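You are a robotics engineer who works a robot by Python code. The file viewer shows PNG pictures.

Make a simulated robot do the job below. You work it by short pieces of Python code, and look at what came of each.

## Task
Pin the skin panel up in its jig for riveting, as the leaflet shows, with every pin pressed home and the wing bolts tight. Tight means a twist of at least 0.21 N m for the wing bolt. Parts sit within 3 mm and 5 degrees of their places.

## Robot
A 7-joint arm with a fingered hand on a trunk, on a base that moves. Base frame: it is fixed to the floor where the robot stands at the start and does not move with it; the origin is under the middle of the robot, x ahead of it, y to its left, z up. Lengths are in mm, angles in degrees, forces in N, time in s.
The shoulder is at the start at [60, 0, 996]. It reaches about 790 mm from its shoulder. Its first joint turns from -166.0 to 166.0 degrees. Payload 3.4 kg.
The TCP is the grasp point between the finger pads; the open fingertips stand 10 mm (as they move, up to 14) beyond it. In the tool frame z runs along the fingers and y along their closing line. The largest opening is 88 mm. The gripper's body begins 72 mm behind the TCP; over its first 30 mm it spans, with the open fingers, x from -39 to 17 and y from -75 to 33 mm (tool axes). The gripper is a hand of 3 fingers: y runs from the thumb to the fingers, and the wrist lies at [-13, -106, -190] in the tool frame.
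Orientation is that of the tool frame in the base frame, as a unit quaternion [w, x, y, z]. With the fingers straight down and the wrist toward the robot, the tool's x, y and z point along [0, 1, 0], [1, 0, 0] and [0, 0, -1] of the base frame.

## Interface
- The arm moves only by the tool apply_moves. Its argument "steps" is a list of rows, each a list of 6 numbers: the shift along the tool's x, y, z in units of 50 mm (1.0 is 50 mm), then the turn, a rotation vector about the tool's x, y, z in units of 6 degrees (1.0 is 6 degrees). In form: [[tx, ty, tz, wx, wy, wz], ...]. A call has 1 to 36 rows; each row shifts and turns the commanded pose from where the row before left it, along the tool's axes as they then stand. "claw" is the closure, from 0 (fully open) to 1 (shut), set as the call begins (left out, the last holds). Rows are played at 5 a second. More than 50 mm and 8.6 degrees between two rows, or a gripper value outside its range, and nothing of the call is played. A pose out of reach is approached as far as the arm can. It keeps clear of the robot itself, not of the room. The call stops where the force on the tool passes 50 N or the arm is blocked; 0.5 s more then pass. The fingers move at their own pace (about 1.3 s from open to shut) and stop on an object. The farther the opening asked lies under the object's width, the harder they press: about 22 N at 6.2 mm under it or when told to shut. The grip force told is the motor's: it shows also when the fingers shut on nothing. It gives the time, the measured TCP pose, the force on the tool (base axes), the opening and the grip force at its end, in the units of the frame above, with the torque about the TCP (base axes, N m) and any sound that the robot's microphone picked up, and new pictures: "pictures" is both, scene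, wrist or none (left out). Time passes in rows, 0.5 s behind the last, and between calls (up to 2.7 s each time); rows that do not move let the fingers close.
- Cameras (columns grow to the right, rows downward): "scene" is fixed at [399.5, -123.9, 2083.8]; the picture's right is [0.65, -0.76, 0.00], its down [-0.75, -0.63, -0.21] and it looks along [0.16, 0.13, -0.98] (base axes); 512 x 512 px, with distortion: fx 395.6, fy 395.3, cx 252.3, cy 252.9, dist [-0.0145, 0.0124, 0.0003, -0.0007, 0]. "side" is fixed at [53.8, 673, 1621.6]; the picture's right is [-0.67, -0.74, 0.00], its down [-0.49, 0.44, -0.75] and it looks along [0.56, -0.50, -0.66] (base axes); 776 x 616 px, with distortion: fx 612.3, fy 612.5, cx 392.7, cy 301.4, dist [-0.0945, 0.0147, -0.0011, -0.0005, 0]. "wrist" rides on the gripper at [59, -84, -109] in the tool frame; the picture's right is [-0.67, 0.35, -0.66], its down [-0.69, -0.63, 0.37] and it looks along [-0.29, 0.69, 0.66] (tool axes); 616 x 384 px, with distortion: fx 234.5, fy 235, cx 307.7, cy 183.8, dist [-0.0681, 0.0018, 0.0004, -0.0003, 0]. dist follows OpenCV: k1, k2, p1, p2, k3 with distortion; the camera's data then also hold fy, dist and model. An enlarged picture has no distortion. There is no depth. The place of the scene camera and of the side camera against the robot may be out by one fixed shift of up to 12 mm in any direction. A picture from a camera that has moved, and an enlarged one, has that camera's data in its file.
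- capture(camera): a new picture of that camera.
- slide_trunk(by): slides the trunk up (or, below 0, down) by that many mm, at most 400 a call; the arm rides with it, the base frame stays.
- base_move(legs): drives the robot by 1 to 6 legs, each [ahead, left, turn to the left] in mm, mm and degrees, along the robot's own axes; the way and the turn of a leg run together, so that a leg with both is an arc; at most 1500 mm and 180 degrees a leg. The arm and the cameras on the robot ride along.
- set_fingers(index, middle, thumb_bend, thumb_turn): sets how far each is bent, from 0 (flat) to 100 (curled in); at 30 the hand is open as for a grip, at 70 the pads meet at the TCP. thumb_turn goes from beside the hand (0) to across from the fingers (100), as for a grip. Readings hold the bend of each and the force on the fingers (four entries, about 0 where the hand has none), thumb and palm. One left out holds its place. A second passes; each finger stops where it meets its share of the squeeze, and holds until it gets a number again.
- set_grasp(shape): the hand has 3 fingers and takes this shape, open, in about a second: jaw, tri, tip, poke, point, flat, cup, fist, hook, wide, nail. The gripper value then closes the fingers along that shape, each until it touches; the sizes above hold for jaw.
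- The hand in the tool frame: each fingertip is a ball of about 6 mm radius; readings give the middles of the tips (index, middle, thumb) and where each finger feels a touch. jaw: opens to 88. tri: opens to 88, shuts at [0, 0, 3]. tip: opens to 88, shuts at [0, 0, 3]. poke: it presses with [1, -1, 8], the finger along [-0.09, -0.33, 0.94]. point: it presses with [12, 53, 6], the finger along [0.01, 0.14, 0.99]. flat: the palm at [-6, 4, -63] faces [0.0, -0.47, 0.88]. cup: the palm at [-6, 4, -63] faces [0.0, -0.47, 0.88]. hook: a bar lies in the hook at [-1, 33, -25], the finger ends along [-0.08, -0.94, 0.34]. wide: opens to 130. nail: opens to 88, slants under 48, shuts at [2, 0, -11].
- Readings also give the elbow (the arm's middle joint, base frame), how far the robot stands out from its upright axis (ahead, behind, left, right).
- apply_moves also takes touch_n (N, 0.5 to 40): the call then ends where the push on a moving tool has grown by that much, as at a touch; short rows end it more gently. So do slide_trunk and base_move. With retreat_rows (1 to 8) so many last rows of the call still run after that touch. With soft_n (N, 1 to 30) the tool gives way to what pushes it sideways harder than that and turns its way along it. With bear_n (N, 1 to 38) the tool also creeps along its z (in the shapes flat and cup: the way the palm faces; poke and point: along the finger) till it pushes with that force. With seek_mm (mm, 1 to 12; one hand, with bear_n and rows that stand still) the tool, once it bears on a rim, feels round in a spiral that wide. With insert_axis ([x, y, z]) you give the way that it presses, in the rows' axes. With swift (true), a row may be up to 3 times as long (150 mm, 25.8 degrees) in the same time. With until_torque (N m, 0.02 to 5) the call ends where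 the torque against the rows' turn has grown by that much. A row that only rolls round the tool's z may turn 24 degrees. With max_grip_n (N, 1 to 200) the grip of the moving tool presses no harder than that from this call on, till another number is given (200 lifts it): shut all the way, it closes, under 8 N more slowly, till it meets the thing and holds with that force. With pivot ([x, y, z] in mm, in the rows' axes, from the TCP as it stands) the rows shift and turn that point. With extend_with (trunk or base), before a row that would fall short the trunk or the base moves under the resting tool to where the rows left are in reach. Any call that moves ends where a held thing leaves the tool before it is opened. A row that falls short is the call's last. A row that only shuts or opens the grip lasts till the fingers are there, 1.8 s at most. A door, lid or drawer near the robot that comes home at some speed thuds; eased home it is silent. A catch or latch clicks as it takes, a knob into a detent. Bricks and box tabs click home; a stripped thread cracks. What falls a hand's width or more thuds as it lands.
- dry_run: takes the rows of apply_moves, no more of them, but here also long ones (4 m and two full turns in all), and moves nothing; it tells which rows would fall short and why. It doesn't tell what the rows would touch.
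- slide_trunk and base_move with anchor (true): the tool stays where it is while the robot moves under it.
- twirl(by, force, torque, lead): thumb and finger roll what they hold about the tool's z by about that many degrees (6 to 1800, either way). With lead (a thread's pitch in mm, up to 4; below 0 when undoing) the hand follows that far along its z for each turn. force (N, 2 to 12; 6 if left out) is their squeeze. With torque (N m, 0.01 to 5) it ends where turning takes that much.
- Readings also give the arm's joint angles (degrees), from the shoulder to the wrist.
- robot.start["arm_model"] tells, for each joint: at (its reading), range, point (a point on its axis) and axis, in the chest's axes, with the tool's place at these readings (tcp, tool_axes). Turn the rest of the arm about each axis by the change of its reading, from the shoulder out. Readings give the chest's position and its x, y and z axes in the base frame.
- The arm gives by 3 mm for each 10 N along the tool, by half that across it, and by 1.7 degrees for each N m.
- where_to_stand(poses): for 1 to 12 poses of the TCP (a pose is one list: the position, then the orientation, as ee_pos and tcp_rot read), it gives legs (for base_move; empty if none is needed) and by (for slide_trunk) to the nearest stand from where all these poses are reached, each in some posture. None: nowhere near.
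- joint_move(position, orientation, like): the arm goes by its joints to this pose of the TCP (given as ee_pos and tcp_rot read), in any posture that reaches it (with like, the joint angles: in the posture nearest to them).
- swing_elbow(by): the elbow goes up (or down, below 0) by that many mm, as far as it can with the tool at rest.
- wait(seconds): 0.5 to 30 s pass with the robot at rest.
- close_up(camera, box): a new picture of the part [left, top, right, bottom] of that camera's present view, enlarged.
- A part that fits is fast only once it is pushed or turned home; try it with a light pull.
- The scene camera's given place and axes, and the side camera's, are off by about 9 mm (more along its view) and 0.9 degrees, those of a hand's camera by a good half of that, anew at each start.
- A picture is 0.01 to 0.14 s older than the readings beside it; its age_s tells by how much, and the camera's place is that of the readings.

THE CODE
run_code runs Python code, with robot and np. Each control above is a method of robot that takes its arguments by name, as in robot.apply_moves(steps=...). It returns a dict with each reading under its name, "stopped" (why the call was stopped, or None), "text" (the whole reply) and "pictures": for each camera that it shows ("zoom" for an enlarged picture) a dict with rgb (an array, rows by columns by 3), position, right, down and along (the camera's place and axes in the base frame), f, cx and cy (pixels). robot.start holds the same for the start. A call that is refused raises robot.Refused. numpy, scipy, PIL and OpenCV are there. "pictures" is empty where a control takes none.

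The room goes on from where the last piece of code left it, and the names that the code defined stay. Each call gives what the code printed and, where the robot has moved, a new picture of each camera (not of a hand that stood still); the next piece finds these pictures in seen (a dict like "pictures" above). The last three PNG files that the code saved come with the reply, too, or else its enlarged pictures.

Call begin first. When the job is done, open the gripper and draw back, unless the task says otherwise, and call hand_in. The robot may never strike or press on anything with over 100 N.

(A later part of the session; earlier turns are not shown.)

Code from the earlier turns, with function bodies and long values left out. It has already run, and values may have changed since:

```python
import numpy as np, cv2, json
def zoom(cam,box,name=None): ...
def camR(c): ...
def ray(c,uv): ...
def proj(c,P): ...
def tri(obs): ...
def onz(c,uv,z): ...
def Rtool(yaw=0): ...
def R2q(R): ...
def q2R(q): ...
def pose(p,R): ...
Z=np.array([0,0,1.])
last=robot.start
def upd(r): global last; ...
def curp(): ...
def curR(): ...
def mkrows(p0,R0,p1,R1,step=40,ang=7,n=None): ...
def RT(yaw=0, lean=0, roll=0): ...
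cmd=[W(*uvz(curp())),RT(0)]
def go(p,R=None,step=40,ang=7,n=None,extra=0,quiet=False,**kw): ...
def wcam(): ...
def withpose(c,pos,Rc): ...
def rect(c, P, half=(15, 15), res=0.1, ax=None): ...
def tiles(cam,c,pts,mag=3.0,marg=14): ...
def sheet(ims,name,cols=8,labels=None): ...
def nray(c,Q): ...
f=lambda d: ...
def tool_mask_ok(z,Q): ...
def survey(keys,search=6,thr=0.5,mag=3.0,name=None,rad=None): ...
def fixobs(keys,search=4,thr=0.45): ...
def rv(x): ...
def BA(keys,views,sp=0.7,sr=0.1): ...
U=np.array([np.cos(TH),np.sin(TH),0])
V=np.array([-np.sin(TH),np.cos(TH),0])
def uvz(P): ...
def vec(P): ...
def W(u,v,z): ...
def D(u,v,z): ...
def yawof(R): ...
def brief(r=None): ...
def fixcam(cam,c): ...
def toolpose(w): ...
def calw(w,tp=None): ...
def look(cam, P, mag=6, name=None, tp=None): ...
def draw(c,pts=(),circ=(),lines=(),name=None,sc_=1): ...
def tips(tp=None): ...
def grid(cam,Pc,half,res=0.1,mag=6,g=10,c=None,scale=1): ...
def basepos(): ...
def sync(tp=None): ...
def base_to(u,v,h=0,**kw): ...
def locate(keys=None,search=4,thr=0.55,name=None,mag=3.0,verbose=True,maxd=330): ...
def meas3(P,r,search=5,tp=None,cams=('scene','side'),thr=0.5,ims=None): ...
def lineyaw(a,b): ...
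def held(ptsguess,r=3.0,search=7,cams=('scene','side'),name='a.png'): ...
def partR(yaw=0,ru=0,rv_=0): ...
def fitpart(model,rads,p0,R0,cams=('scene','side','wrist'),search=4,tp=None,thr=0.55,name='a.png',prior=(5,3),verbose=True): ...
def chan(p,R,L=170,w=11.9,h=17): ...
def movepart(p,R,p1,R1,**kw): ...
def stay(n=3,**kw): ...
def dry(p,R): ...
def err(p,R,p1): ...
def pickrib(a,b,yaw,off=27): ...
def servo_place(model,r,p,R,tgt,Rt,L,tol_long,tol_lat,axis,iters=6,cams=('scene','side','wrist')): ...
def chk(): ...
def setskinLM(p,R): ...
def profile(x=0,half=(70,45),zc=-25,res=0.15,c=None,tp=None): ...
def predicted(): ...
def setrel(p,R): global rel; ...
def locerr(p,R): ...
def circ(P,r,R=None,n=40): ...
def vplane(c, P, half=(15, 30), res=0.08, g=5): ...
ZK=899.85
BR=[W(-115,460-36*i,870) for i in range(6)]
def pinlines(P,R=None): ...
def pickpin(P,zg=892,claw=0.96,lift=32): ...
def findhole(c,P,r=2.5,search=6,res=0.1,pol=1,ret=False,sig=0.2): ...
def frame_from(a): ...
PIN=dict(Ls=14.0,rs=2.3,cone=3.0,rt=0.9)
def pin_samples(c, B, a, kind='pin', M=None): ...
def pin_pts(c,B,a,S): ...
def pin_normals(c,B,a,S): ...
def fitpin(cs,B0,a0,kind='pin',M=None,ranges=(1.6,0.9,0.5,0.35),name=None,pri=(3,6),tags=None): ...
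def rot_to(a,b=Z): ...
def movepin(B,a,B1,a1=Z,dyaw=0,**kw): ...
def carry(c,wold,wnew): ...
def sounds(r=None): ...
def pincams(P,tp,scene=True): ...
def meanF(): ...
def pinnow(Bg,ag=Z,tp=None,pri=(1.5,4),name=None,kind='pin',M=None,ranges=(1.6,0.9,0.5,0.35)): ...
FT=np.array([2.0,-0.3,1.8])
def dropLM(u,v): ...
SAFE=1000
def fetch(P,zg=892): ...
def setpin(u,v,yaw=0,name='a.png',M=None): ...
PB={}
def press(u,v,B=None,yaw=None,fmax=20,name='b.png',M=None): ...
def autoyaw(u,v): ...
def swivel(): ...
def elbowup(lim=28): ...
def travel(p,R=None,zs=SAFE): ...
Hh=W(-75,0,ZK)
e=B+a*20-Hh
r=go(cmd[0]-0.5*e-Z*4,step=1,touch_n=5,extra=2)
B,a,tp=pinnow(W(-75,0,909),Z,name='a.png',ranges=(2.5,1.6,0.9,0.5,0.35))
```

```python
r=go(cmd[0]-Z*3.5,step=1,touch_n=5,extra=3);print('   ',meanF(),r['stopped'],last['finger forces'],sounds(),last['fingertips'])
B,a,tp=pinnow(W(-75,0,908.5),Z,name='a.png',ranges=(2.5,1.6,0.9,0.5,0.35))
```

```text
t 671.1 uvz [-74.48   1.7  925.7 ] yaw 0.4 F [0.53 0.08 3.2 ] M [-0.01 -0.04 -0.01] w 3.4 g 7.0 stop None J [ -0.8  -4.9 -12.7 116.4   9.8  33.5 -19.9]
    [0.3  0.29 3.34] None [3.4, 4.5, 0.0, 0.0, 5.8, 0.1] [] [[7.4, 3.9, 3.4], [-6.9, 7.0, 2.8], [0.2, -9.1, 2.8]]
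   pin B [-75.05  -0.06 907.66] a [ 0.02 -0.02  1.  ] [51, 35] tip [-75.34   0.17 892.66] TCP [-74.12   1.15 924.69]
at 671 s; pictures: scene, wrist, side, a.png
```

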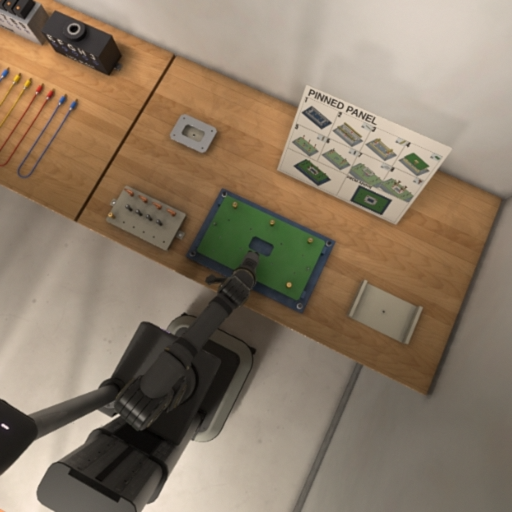

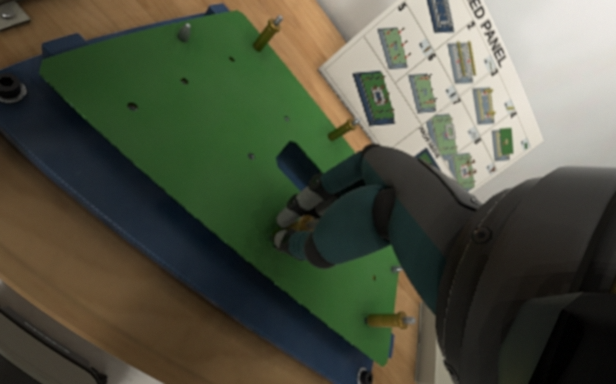

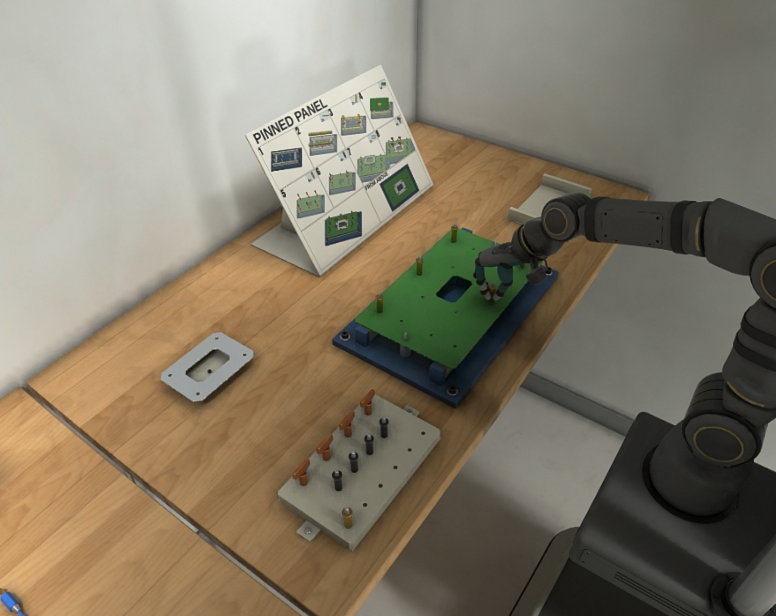

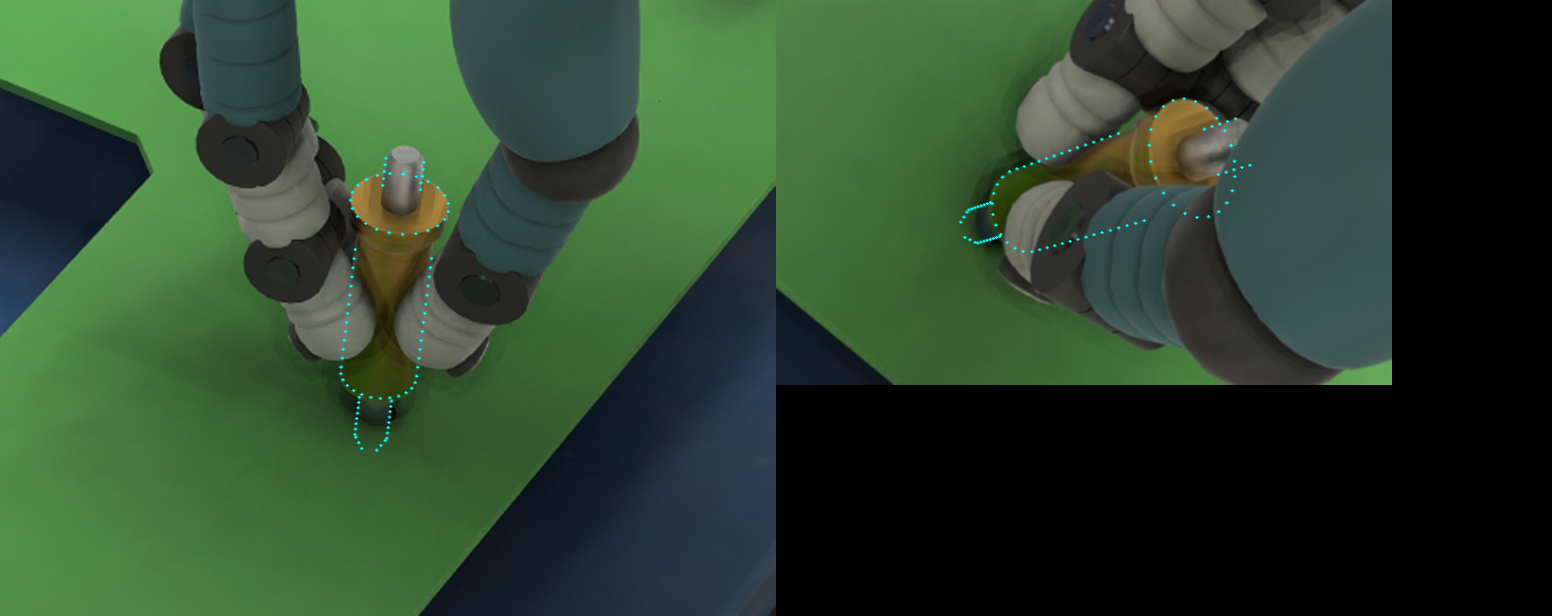

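```python
r=go(cmd[0]-Z*1.5,step=1,touch_n=5,extra=2,quiet=True);print('   ',meanF(),r['stopped'],last['finger forces'],sounds())
B,a,tp=pinnow(W(-75,0,906.7),Z)
PB[(-75,0)]=B
stay(4,claw=0.77,quiet=True)
go(cmd[0]+D(0,0,48),step=8,quiet=True)
def firm(fmin=4):
    for claw,g in [(0.97,11),(0.98,12),(0.985,13)]:
        if last['finger forces'][4]>=fmin: break
        stay(5,claw=claw,max_grip_n=g,quiet=True);print('   firm',claw,g,last['fingertips'],last['finger forces'])
def fetch(P,zg=892,M=None):
    if last['shape']!='tri': upd(robot.set_grasp(shape='tri'))
    g=uvz(P)
    stay(1,claw=0.77,quiet=True)
    travel(W(g[0]-1.2,g[1],SAFE))
    go(W(g[0]-1.2,g[1],928),RT(0),step=15,extra=2,quiet=True)
    w=wcam();tp=toolpose(w)
    Bm,am,inl,outs=fitpin([look('wrist',P+20*Z,5.5,tp=tp)],P,Z,pri=(1.0,0.2),tags=('body','collar','plunger'),M=M)
    sheet(outs,'c.png',1)
    off=Bm-P;print('   rack offset',vec(off),inl)
    if inl[0]<25 or np.linalg.norm(off)>2.5: off=np.zeros(3)
    sync((tp[0]-off,tp[1]))
    go(W(g[0]-1.2,g[1],922),RT(0),step=3,extra=1,quiet=True)
    r=go(W(g[0]-1.2,g[1],zg),RT(0),step=4,touch_n=2.5,quiet=True)
    if r['stopped']: raise Exception('touch on the way down')
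    stay(6,claw=0.96,max_grip_n=11);print('   ',last['fingertips'],last['finger forces'])
    firm()
    r=go(cmd[0]+D(0,0,24),step=3,touch_n=8,quiet=True)
    if r['stopped']: raise Exception('stuck')
    print('   lifted',last['fingertips'],last['finger forces'])
    if last['finger forces'][4]<1: raise Exception('no thumb force')
print(uvz(BR[0]))
fetch(BR[0])
```

```text
[ 0.54 -0.61  4.67] None [3.8, 5.8, 0.0, 0.0, 5.6, 0.1] []
   pin B [-74.92  -0.22 907.24] a [ 0.03 -0.03  1.  ] [45, 34] tip [-75.33   0.21 892.26] TCP [-74.25   0.91 923.96]
[-115.  460.  870.]
   rack offset [ 0.28 -0.24 -0.83] [45]
t 689.6 uvz [-116.44  458.69  890.6 ] yaw -0.1 F [-0.35 -1.05  0.2 ] M [ 0.04  0.01 -0.02] w 3.7 g 2.7 stop None J [-38.7  31.7  24.9  78.6 -51.7  60.9  79.9]
    [[7.2, 10.3, 3.3], [-6.9, 5.8, 2.6], [0.1, -8.0, 3.2]] [3.3, 3.7, 0.1, 0.0, 2.0, 0.0]
   firm 0.97 11 [[7.5, 9.7, 3.1], [-7.7, 6.2, 3.5], [0.3, -7.3, 2.6]] [5.0, 3.3, 0.0, 0.0, 4.6, 0.1]
   lifted [[7.9, 9.1, 3.4], [-7.7, 6.2, 3.5], [0.3, -7.3, 2.6]] [4.6, 3.0, 0.0, 0.1, 4.3, 0.0]
at 694 s; pictures: scene, wrist, side, c.png
```

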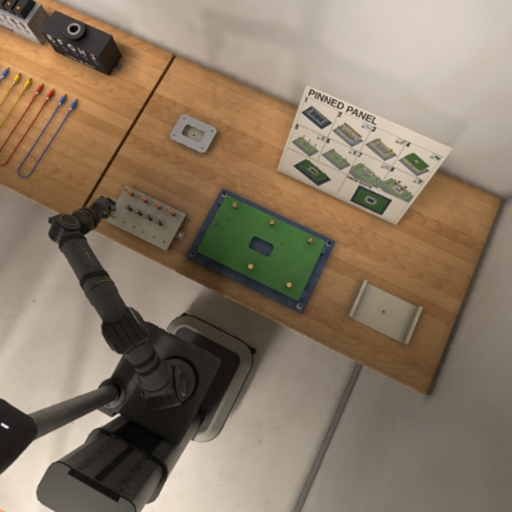

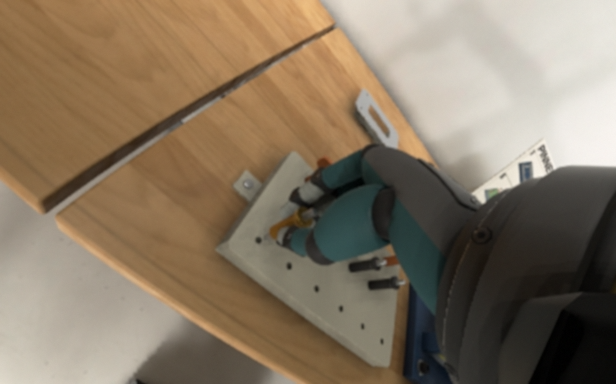

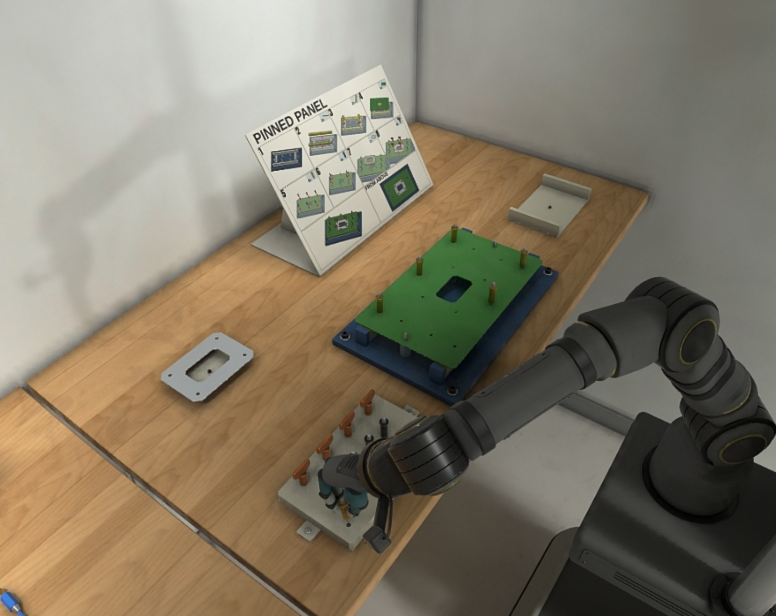

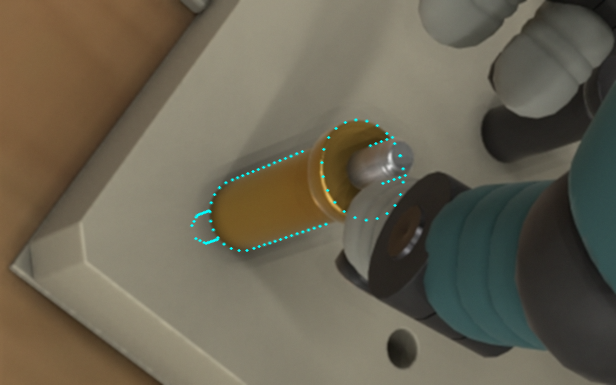

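```python
PB[(-75,125)]=setpin(-75,125)
brief()
```

```text
pin B [-75.91 126.34 922.53] a [ 0.01 -0.04  1.  ] [27, 34] tip [-76.04 126.9  907.54] TCP [-76.26 124.77 942.41]
   pin B [-74.39 124.87 916.89] a [-0.01  0.    1.  ] [30, 37] tip [-74.22 124.79 901.89] TCP [-75.13 124.13 937.52]
   pin B [-75.11 124.58 916.35] a [0. 0. 1.] [31, 40] tip [-75.15 124.55 901.35] TCP [-75.56 123.79 937.18]
    [0.38 0.06 2.61] None [5.1, 3.0, 0.1, 0.0, 4.6, 0.1]
   pin B [-74.83 125.55 911.31] a [-0.02  0.02  1.  ] [26, 33] tip [-74.55 125.25 896.31] TCP [-74.99 124.59 930.45]
    [-0.23  0.5   6.23] None [5.4, 3.0, 0.0, 0.0, 5.3, 0.0] []
   pin B [-75.96 126.29 910.6 ] a [-0.08  0.09  0.99] [25, 37] tip [-74.83 125.02 895.7 ] TCP [-75.69 123.69 925.34]
Traceback (most recent call last):
  File "code101", line 1, in <module>
    PB[(-75,125)]=setpin(-75,125)
                  ~~~~~~^^^^^^^^^
  File "code88", line 56, in setpin
    if B[2]-Ls>ZK-6: raise Exception('shallow')
                     ^^^^^^^^^^^^^^^^^^^^^^^^^^
Exception: shallow
at 707 s; pictures: scene, wrist, side, a.png
```

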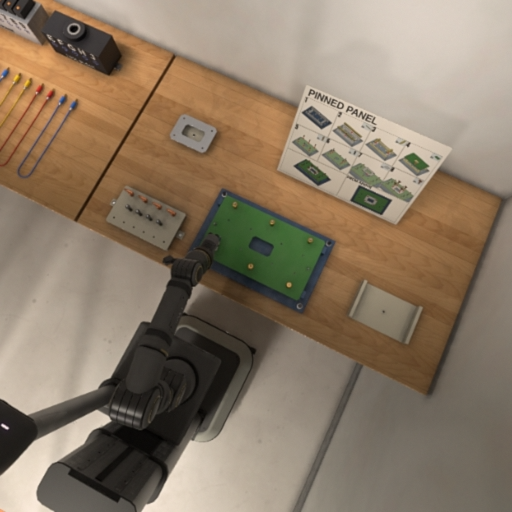

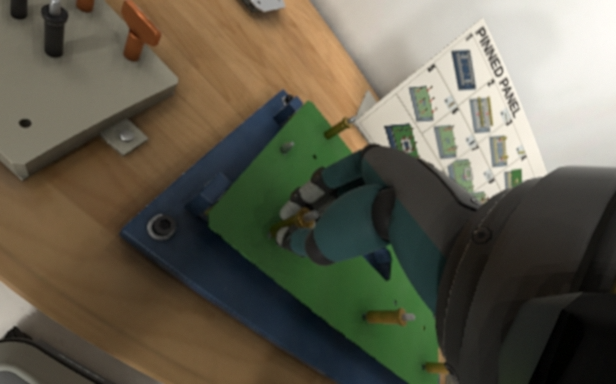

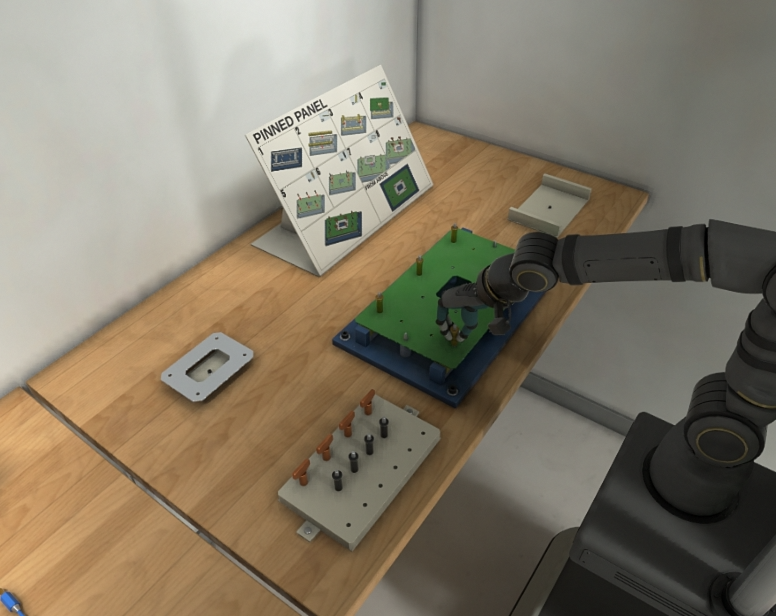

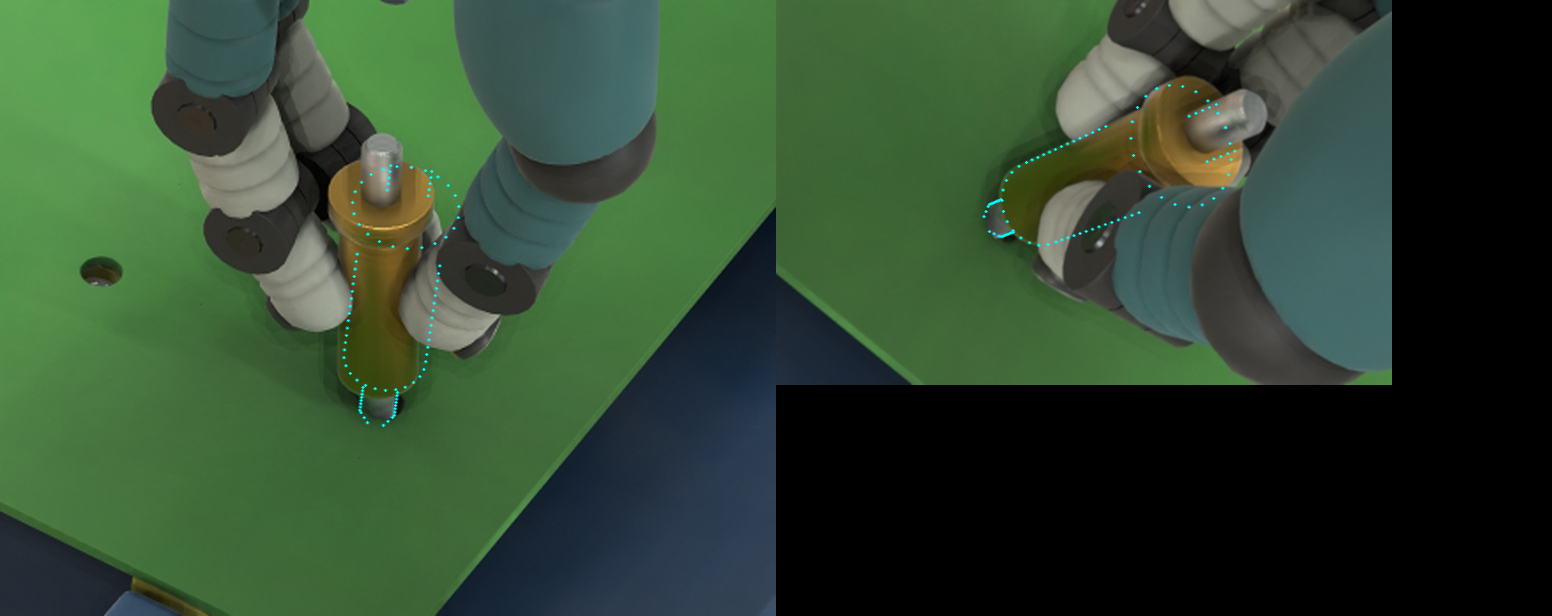

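```python
tp=locate()
cs=pincams(W(-75,125,920),tp,False)
best=[]
for au in (-0.1,0,0.1):
  for av in (-0.1,0,0.1):
    for zb in (907,910):
        a0=Z+au*U+av*V;a0/=np.linalg.norm(a0)
        B0=W(-75,125,ZK)+a0*(zb-ZK)
        B,a,inl,outs=fitpin(cs,B0,a0,pri=(1.5,4),ranges=(1.6,0.9,0.5,0.35))
        best.append((sum(inl),uvz(B),vec(a),inl,outs,B,a))
best.sort(key=lambda x:-x[0])
for b in best[:6]: print(b[:4])
sheet(best[0][4],'a.png',2)
print(last['fingertips'],last['finger forces'],last['touch'])
```

```text
locate n 2 uvz [-75.66 123.68 925.32] yaw -0.10 corr [-0.33 -0.04 -0.13] [ 0.38  0.04 -0.46] maxres 0.1
(107, array([-74.7 , 125.52, 907.94]), array([0.05, 0.02, 1.  ]), [53, 54])
(101, array([-74.73, 125.61, 907.88]), array([0.05, 0.02, 1.  ]), [54, 47])
(101, array([-74.72, 125.56, 907.93]), array([0.05, 0.02, 1.  ]), [49, 52])
(98, array([-74.73, 125.55, 907.86]), array([0.05, 0.02, 1.  ]), [48, 50])
(74, array([-76.  , 126.42, 910.95]), array([-0.08,  0.1 ,  0.99]), [26, 48])
(73, array([-74.32, 125.28, 906.96]), array([0.05, 0.08, 1.  ]), [40, 33])
[[6.7, 8.8, 3.1], [-8.0, 5.0, 2.7], [0.3, -7.3, 2.6]] [5.4, 3.0, 0.0, 0.0, 5.3, 0.0] [[5.3, 6.6, 2.6], [-4.1, 3.5, 2.6], [1.3, -3.1, 2.4]]
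at 707 s; pictures: a.png
```

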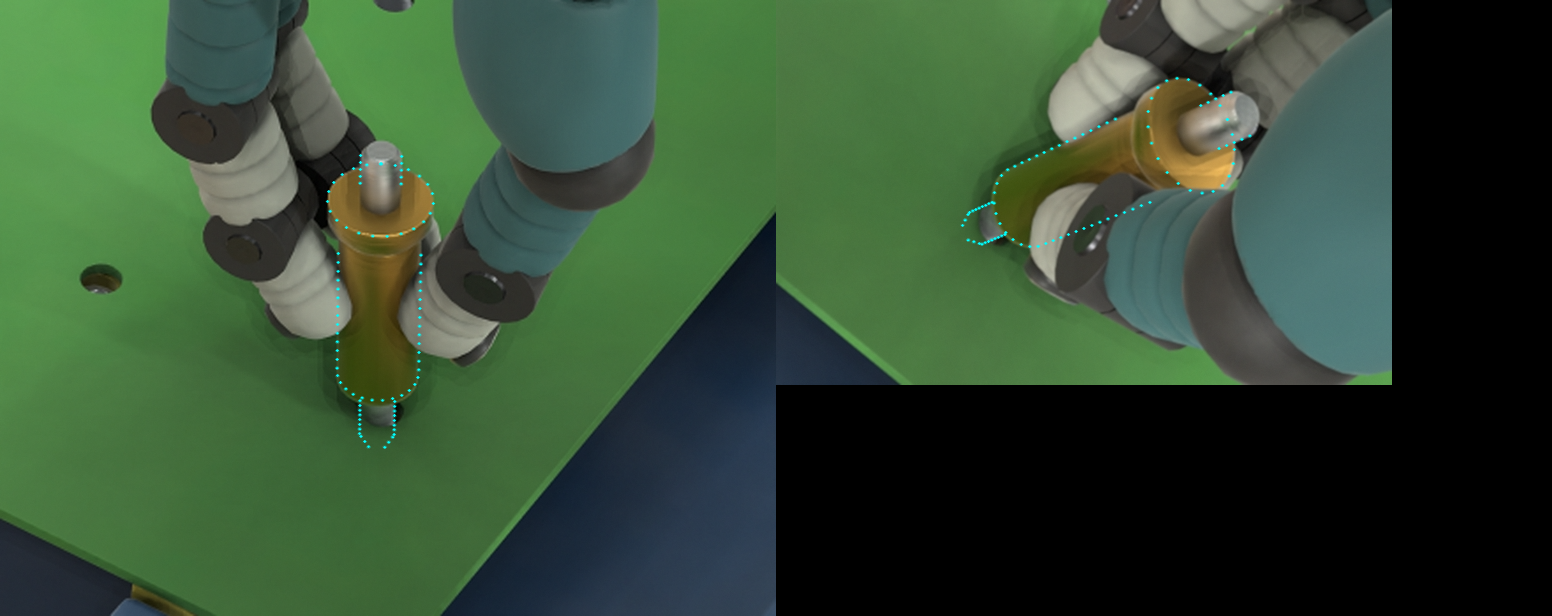

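```python
def pinnow(Bg,ag=Z,tp=None,pri=(1.5,4),name=None,kind='pin',M=None,ranges=(1.6,0.9,0.5,0.35),multi=True):
    tp=tp or locate(verbose=False)
    cs=pincams(Bg+12*Z,tp,False)
    res=[fitpin(cs,Bg,ag,pri=pri,kind=kind,M=M,ranges=ranges)]
    if multi and sum(res[0][2])<100:
        for d in [(0.06,0,0),(-0.06,0,0),(0,0.06,0),(0,-0.06,0),(0,0,2),(0,0,-2)]:
            a0=ag+d[0]*U+d[1]*V;a0=a0/np.linalg.norm(a0)
            res.append(fitpin(cs,Bg+d[2]*Z,a0,pri=pri,kind=kind,M=M,ranges=ranges))
        res.sort(key=lambda x:-sum(x[2]))
        res.append(fitpin(cs,res[0][0],res[0][1],pri=pri,kind=kind,M=M,ranges=(0.9,0.5,0.35)))
        res.sort(key=lambda x:-sum(x[2]))
    B,a,inl,outs=res[0]
    Ls=(M or PIN)['Ls']
    print('   pin B',uvz(B),'a',vec(a),inl,'tip',uvz(B-Ls*a),'TCP',uvz(tp[0]))
    if name: sheet(outs,name,2)
    return B,a,tp
r=go(cmd[0]+D(-0.9,-0.6,-0.5),step=1,touch_n=5,extra=2,quiet=True);print('   ',meanF(),r['stopped'],last['finger forces'],sounds())
B,a,tp=pinnow(W(-75,125,907.3),Z)
stay(4,claw=0.77,quiet=True)
go(cmd[0]+D(0,0,48),step=8,quiet=True)
B,a,tp=pinnow(W(-75,125,907.3),Z,name='a.png')
PB[(-75,125)]=B
for k in [(-75,125),(-75,0),(-75,-125)]: print(k,autoyaw(*k),uvz(PB[k]))
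```

```text
[-0.56 -0.35  6.46] None [5.4, 3.1, 0.1, 0.0, 5.5, 0.0] []
   pin B [-74.79 125.56 907.47] a [0.05 0.01 1.  ] [51, 52] tip [-75.57 125.41 892.49] TCP [-75.68 123.49 924.95]
   pin B [-74.79 125.29 907.06] a [0.04 0.02 1.  ] [59, 52] tip [-75.32 124.96 892.07] TCP [-75.96 122.77 969.96]
(-75, 125) 39.22103105490175 [-74.79 125.29 907.06]
(-75, 0) 21.756198484813346 [-74.92  -0.22 907.24]
(-75, -125) 5.67195753554256 [ -75.07 -124.77  906.65]
at 712 s; pictures: scene, wrist, side, a.png
```

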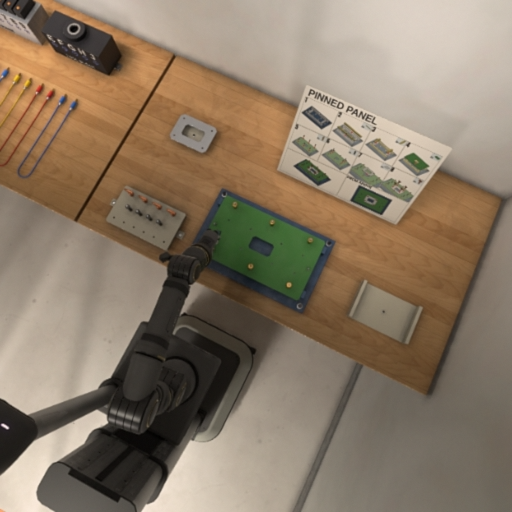

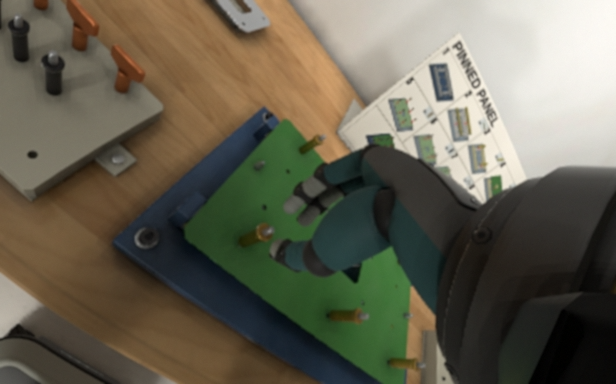

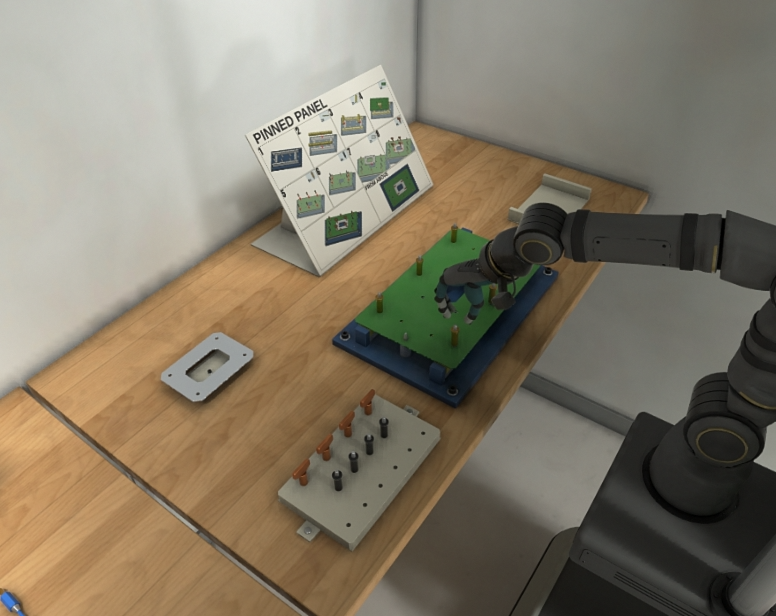

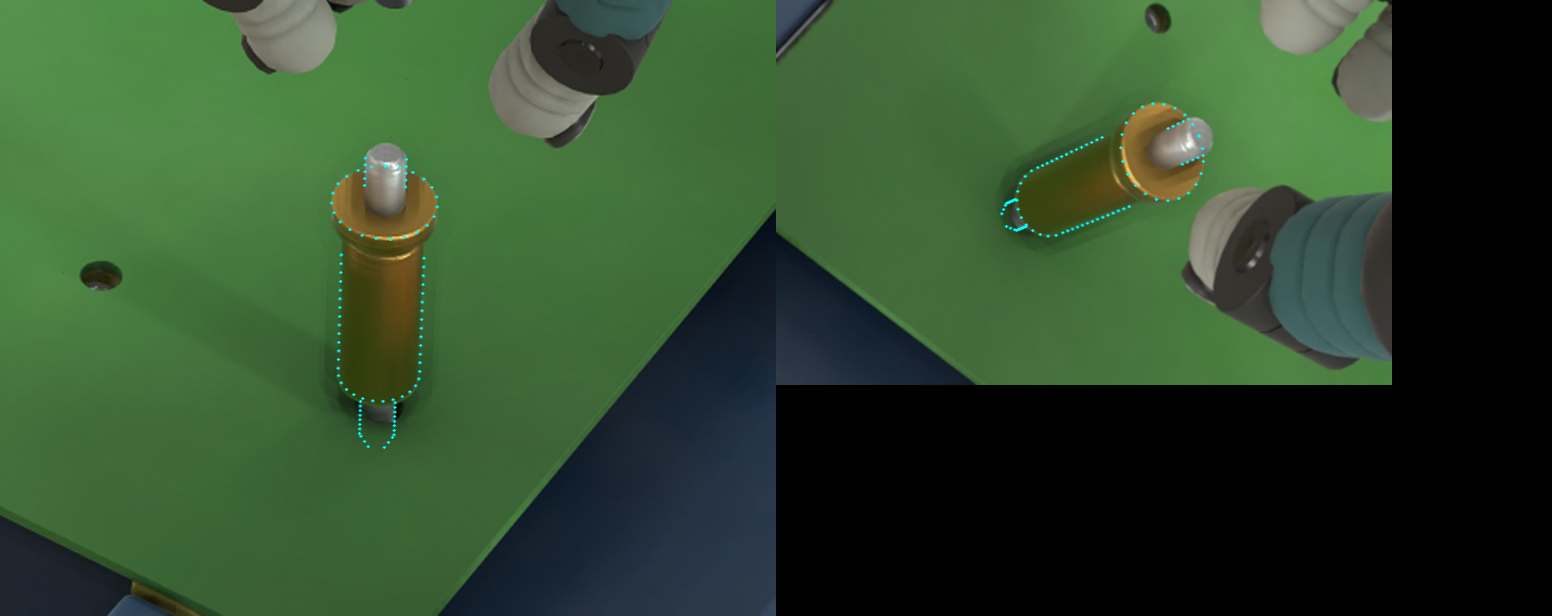

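```python
print(FT, basepos())
for k in [(-75,125),(-75,0),(-75,-125)]:
    Rp=RT(autoyaw(*k),27);T=W(k[0],k[1],930)-Rp@FT
    print(k, 'wrist',uvz(T+Rp@np.array([-13,-106,-190])),'cam',uvz(T+Rp@np.array([59,-84,-109])))
    dry(T,Rp)
```

```text
[ 2.  -0.3  1.8] (np.float64(-541.8692370726206), np.float64(58.94829038330853), np.float64(-0.31288786606832986))
(-75, 125) wrist [-205.94   -1.23 1052.91] cam [-207.79   90.2   990.72]
(-75, 0) wrist [-237.78  -81.12 1052.91] cam [-212.11    6.65  990.72]
(-75, -125) wrist [-253.88 -157.84 1052.91] cam [-204.9   -80.62  990.72]
at 712 s; pictures: scene, wrist, side
```

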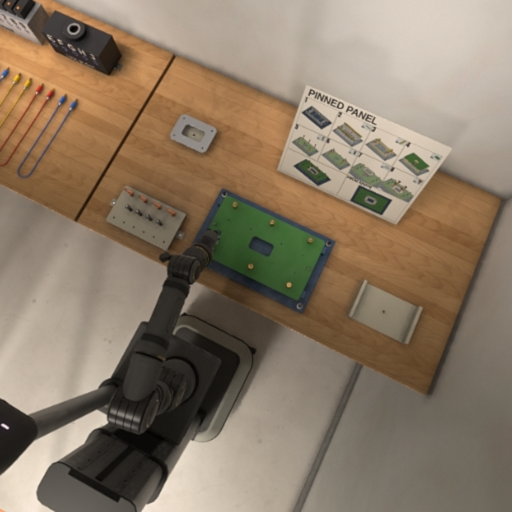

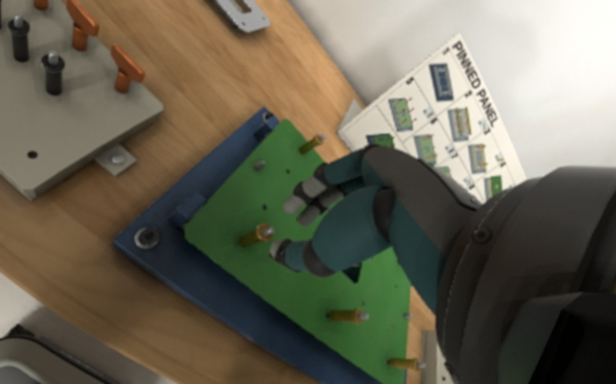

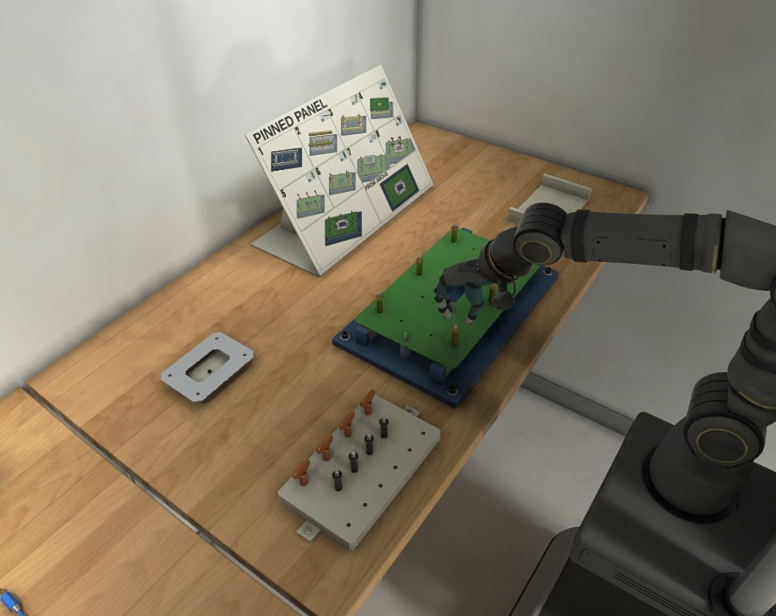

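```python
ok=[]
for k in [(-75,125),(-75,0),(-75,-125)]:
    Rp=RT(autoyaw(*k),27);T=W(k[0],k[1],930)-Rp@FT
    t=dry(T,Rp);print(k,t[:400])
```

```text
(-75, 125) every row is in reach
fingertips at the last pose, as now bent (base frame): [[513.0, 150.0, 937.0], [524.0, 141.0, 937.0], [500.0, 122.0, 923.0]]
(-75, 0) every row is in reach
fingertips at the last pose, as now bent (base frame): [[546.0, 26.0, 937.0], [554.0, 14.0, 937.0], [526.0, 3.0, 923.0]]
(-75, -125) every row is in reach
fingertips at the last pose, as now bent (base frame): [[578.0, -99.0, 937.0], [583.0, -113.0, 937.0], [552.0, -116.0, 923.0]]
at 712 s; pictures: scene, wrist, side
```

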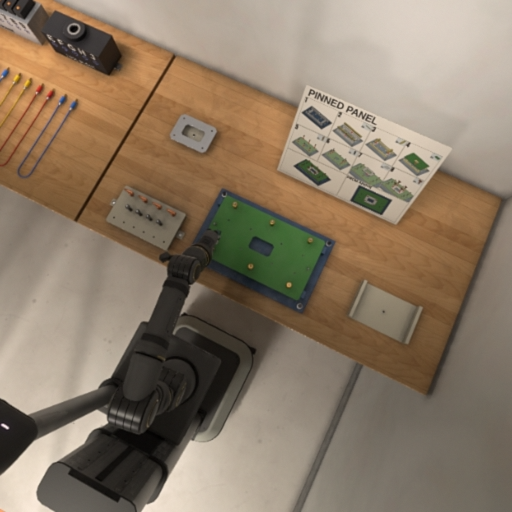

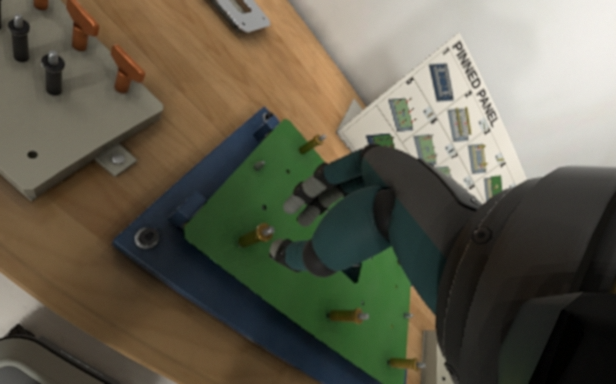

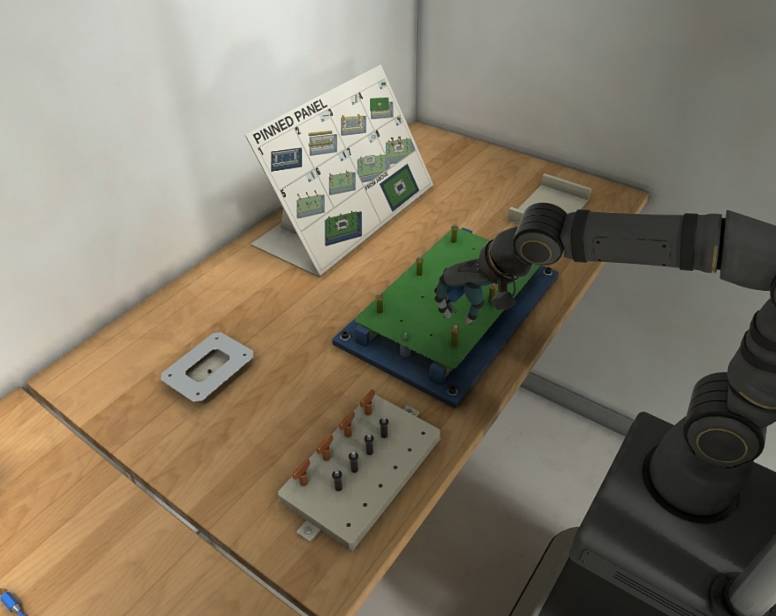

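```python
PB[(-75,125)]=press(-75,125,PB[(-75,125)])
brief()
```

```text
pin B [-74.65 125.16 906.97] a [0.03 0.03 1.  ] [62, 59] tip [-75.14 124.78 891.98] TCP [-73.75 122.47 962.15]
   press [(6.7, ''), (9.5, ''), (15.6, ''), (21.1, '')] [ 2.47 -0.36 21.11] [4.8, -9.1, -1.9] J [72.2, 35.2, -104.6]
   pin B [-75.36 124.87 905.63] a [-0.01 -0.    1.  ] [67, 61] tip [-75.26 124.88 890.63] TCP [-73.89 123.25 976.82]
t 725.5 uvz [-74.94 123.12 977.1 ] yaw 39.2 F [-0.4  0.5 -0.5] M [0.01 0.01 0.01] w 0.1 g 0.1 stop None J [-44.3 -17.1 -50.6 125.4  63.3  35.2 -94.4]
at 726 s; pictures: scene, wrist, side, b.png
```

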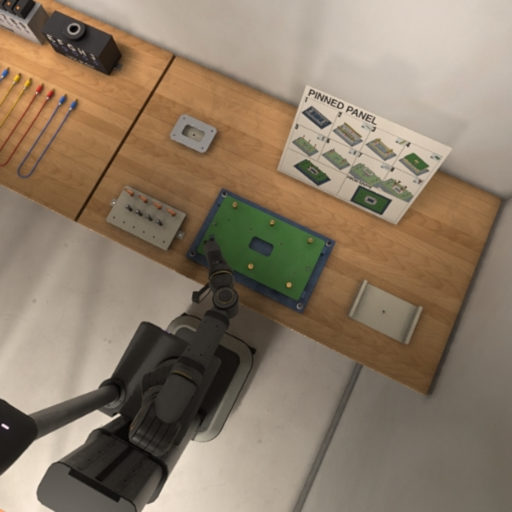

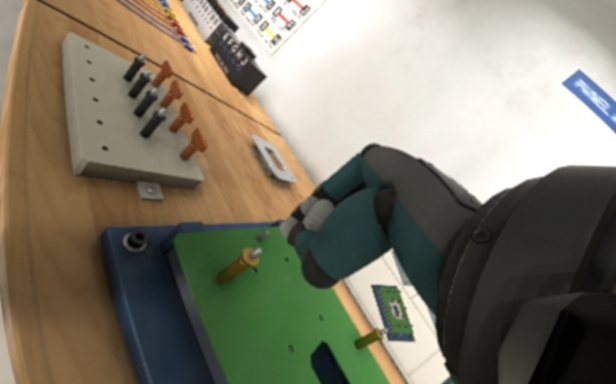

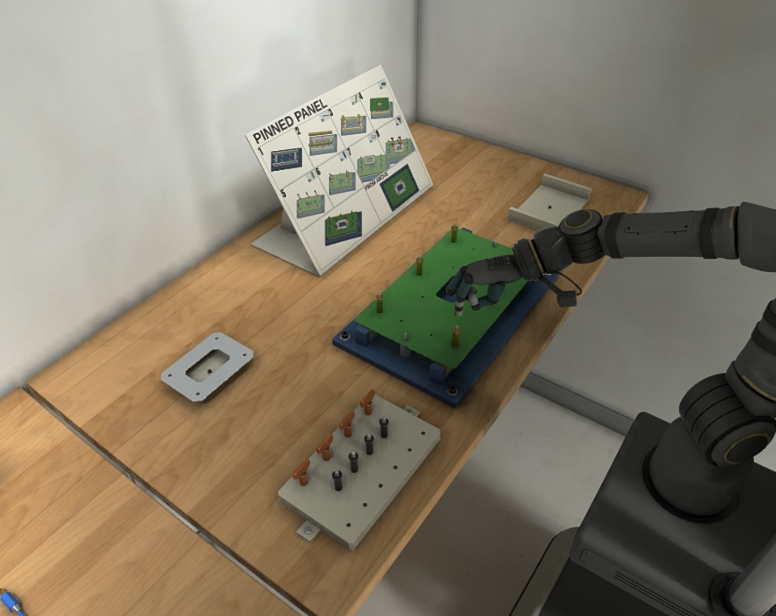

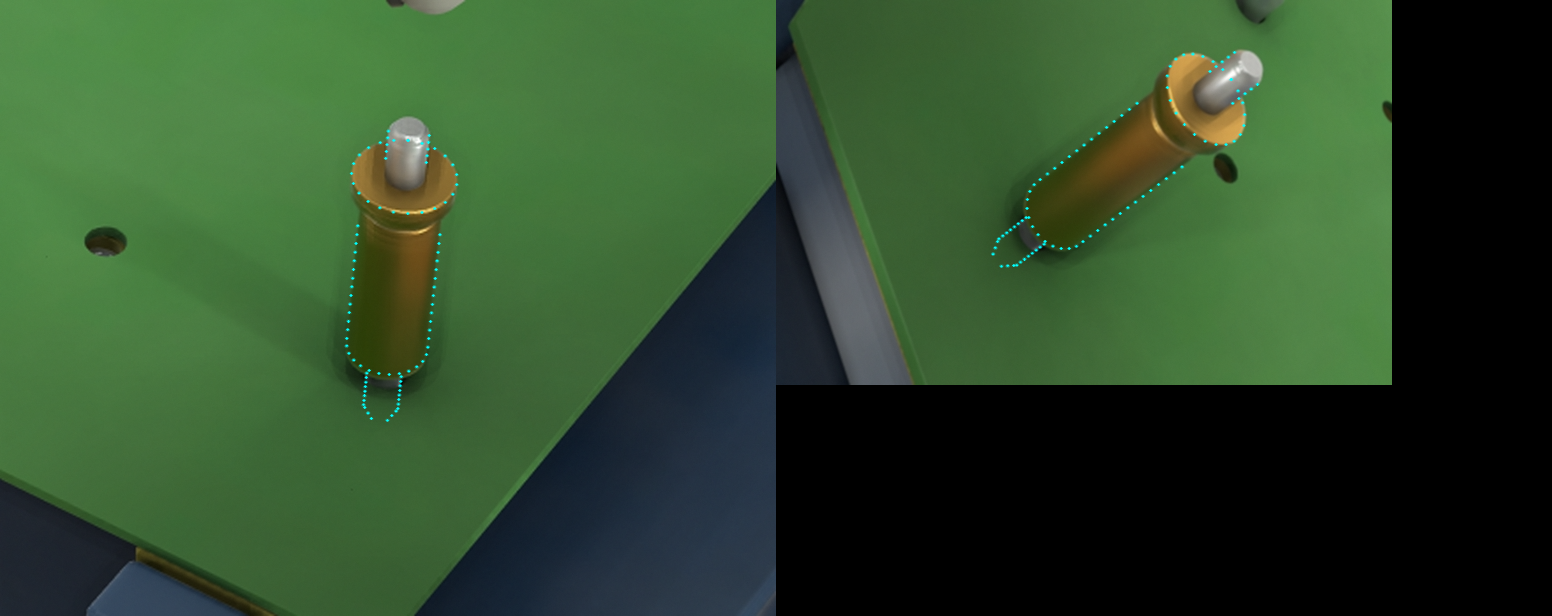

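```python
u,v=-75,125
Rp=cmd[1].copy();Rp=RT(autoyaw(u,v),27)
B=PB[(u,v)]
print(last['fingertips'],last['bend'])
top=W(u,v,B[2]+41)
go(top+D(0,0,12)-Rp@FT,Rp,step=6,extra=3,quiet=True)
B,a,tp=pinnow(B,Z,pri=(1.5,2));sync(tp)
top=B+a*41
go(top+D(0,0,7)-Rp@FT,Rp,step=2,extra=2,quiet=True)
tp=locate();print('tip',uvz(tips(tp)[0]),'top',uvz(top),last['fingertips'][0])
go(cmd[0]-D(0,0,3),step=1,extra=3,quiet=True)
tp=locate();print('tip',uvz(tips(tp)[0]),'top',uvz(top),last['fingertips'][0],last['touch'],meanF())
i1=look('side',top,6);i2=look('wrist',top,5,tp=tp)
sheet([i1['rgb'],i2['rgb']],'a.png',2)
```

```text
[[1.7, -0.9, 0.5], [-8.0, -3.7, -39.1], [4.6, -2.6, -35.1]] [72.0, 93.0, 100.0, 100.0]
   pin B [-75.28 124.82 905.5 ] a [-0.01 -0.    1.  ] [65, 67] tip [-75.17 124.84 890.5 ] TCP [-73.35 123.2  960.95]
locate n 3 uvz [-74.67 123.11 955.62] yaw 39.44 corr [0.84 0.69 0.02] [ 0.43 -0.92  0.25] maxres 0.7
tip [-76.18 124.06 954.75] top [-75.58 124.75 946.5 ] [1.7, -0.9, 0.5]
locate n 3 uvz [-75.23 122.91 952.83] yaw 39.44 corr [ 0.43 -0.43  0.12] [-0.2  -1.06 -0.08] maxres 0.6
tip [-75.83 125.24 950.86] top [-75.58 124.75 946.5 ] [2.2, 0.0, 2.2] [[1.7, -1.8, 5.2], None, None] [-0.08  0.16  1.58]
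at 729 s; pictures: scene, wrist, side, a.png
```

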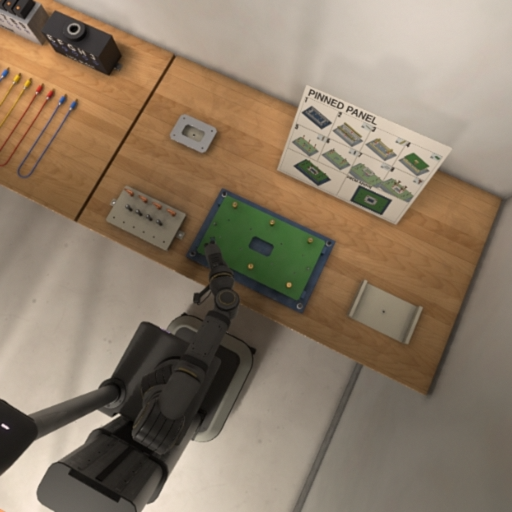

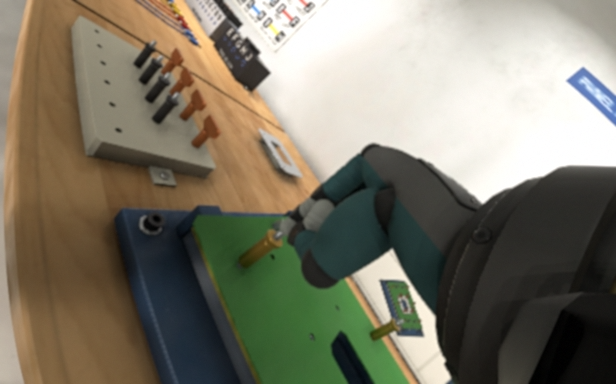

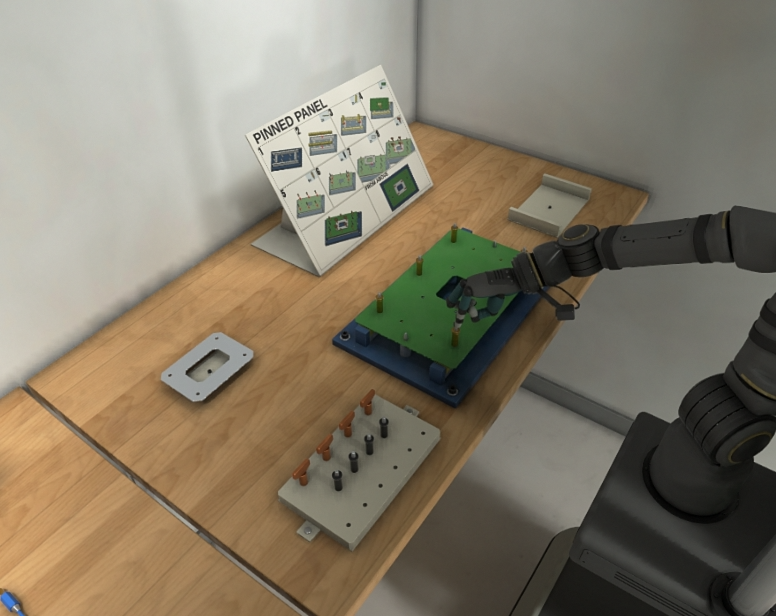

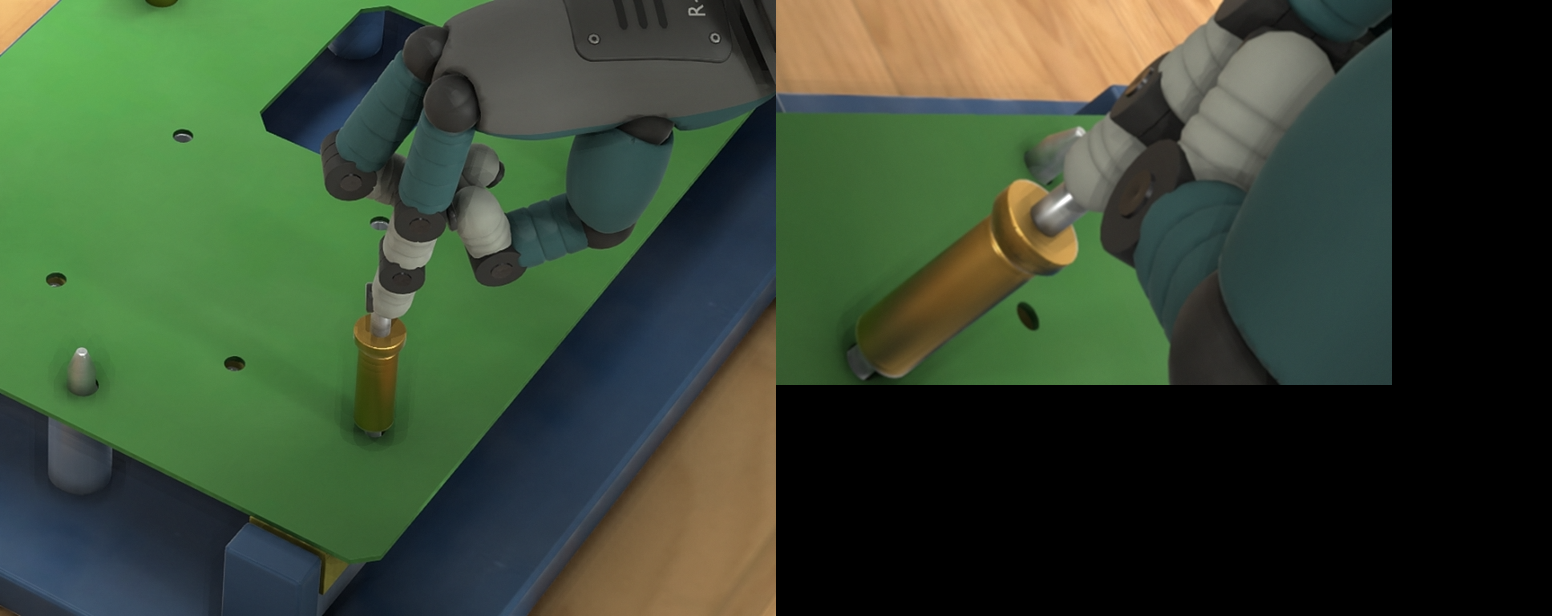

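```python
ims=[]
for i in range(4):
    r=go(cmd[0]-D(0,0,1.5),n=2,extra=2,quiet=True)
    print(meanF(),last['fingertips'][0],last['touch'][0],last['bend'][0],uvz(curp()),sounds())
    i1=look('side',top-8*Z,6);ims.append(i1['rgb'][150:480,260:520])
    if abs(last['fingertips'][0][1])>3.5: break
sheet(ims,'a.png',4)
```

```text
[-0.46  0.04  3.74] [1.8, 0.9, 2.5] [1.0, -1.2, 5.7] 70.0 [-76.72 122.1  951.8 ] []
[-0.74  0.13  7.18] [1.8, 0.9, 2.5] [0.9, 1.9, 6.3] 70.0 [-76.52 121.64 951.3 ] []
[-0.17 -0.04  9.49] [1.8, 0.9, 2.5] [1.9, -0.3, 5.9] 71.0 [-74.61 122.33 951.5 ] []
[-0.21 -0.24 12.81] [2.7, -1.6, 1.3] [1.4, -0.9, 5.6] 71.0 [-74.79 122.47 951.3 ] []
at 734 s; pictures: scene, wrist, side, a.png
```

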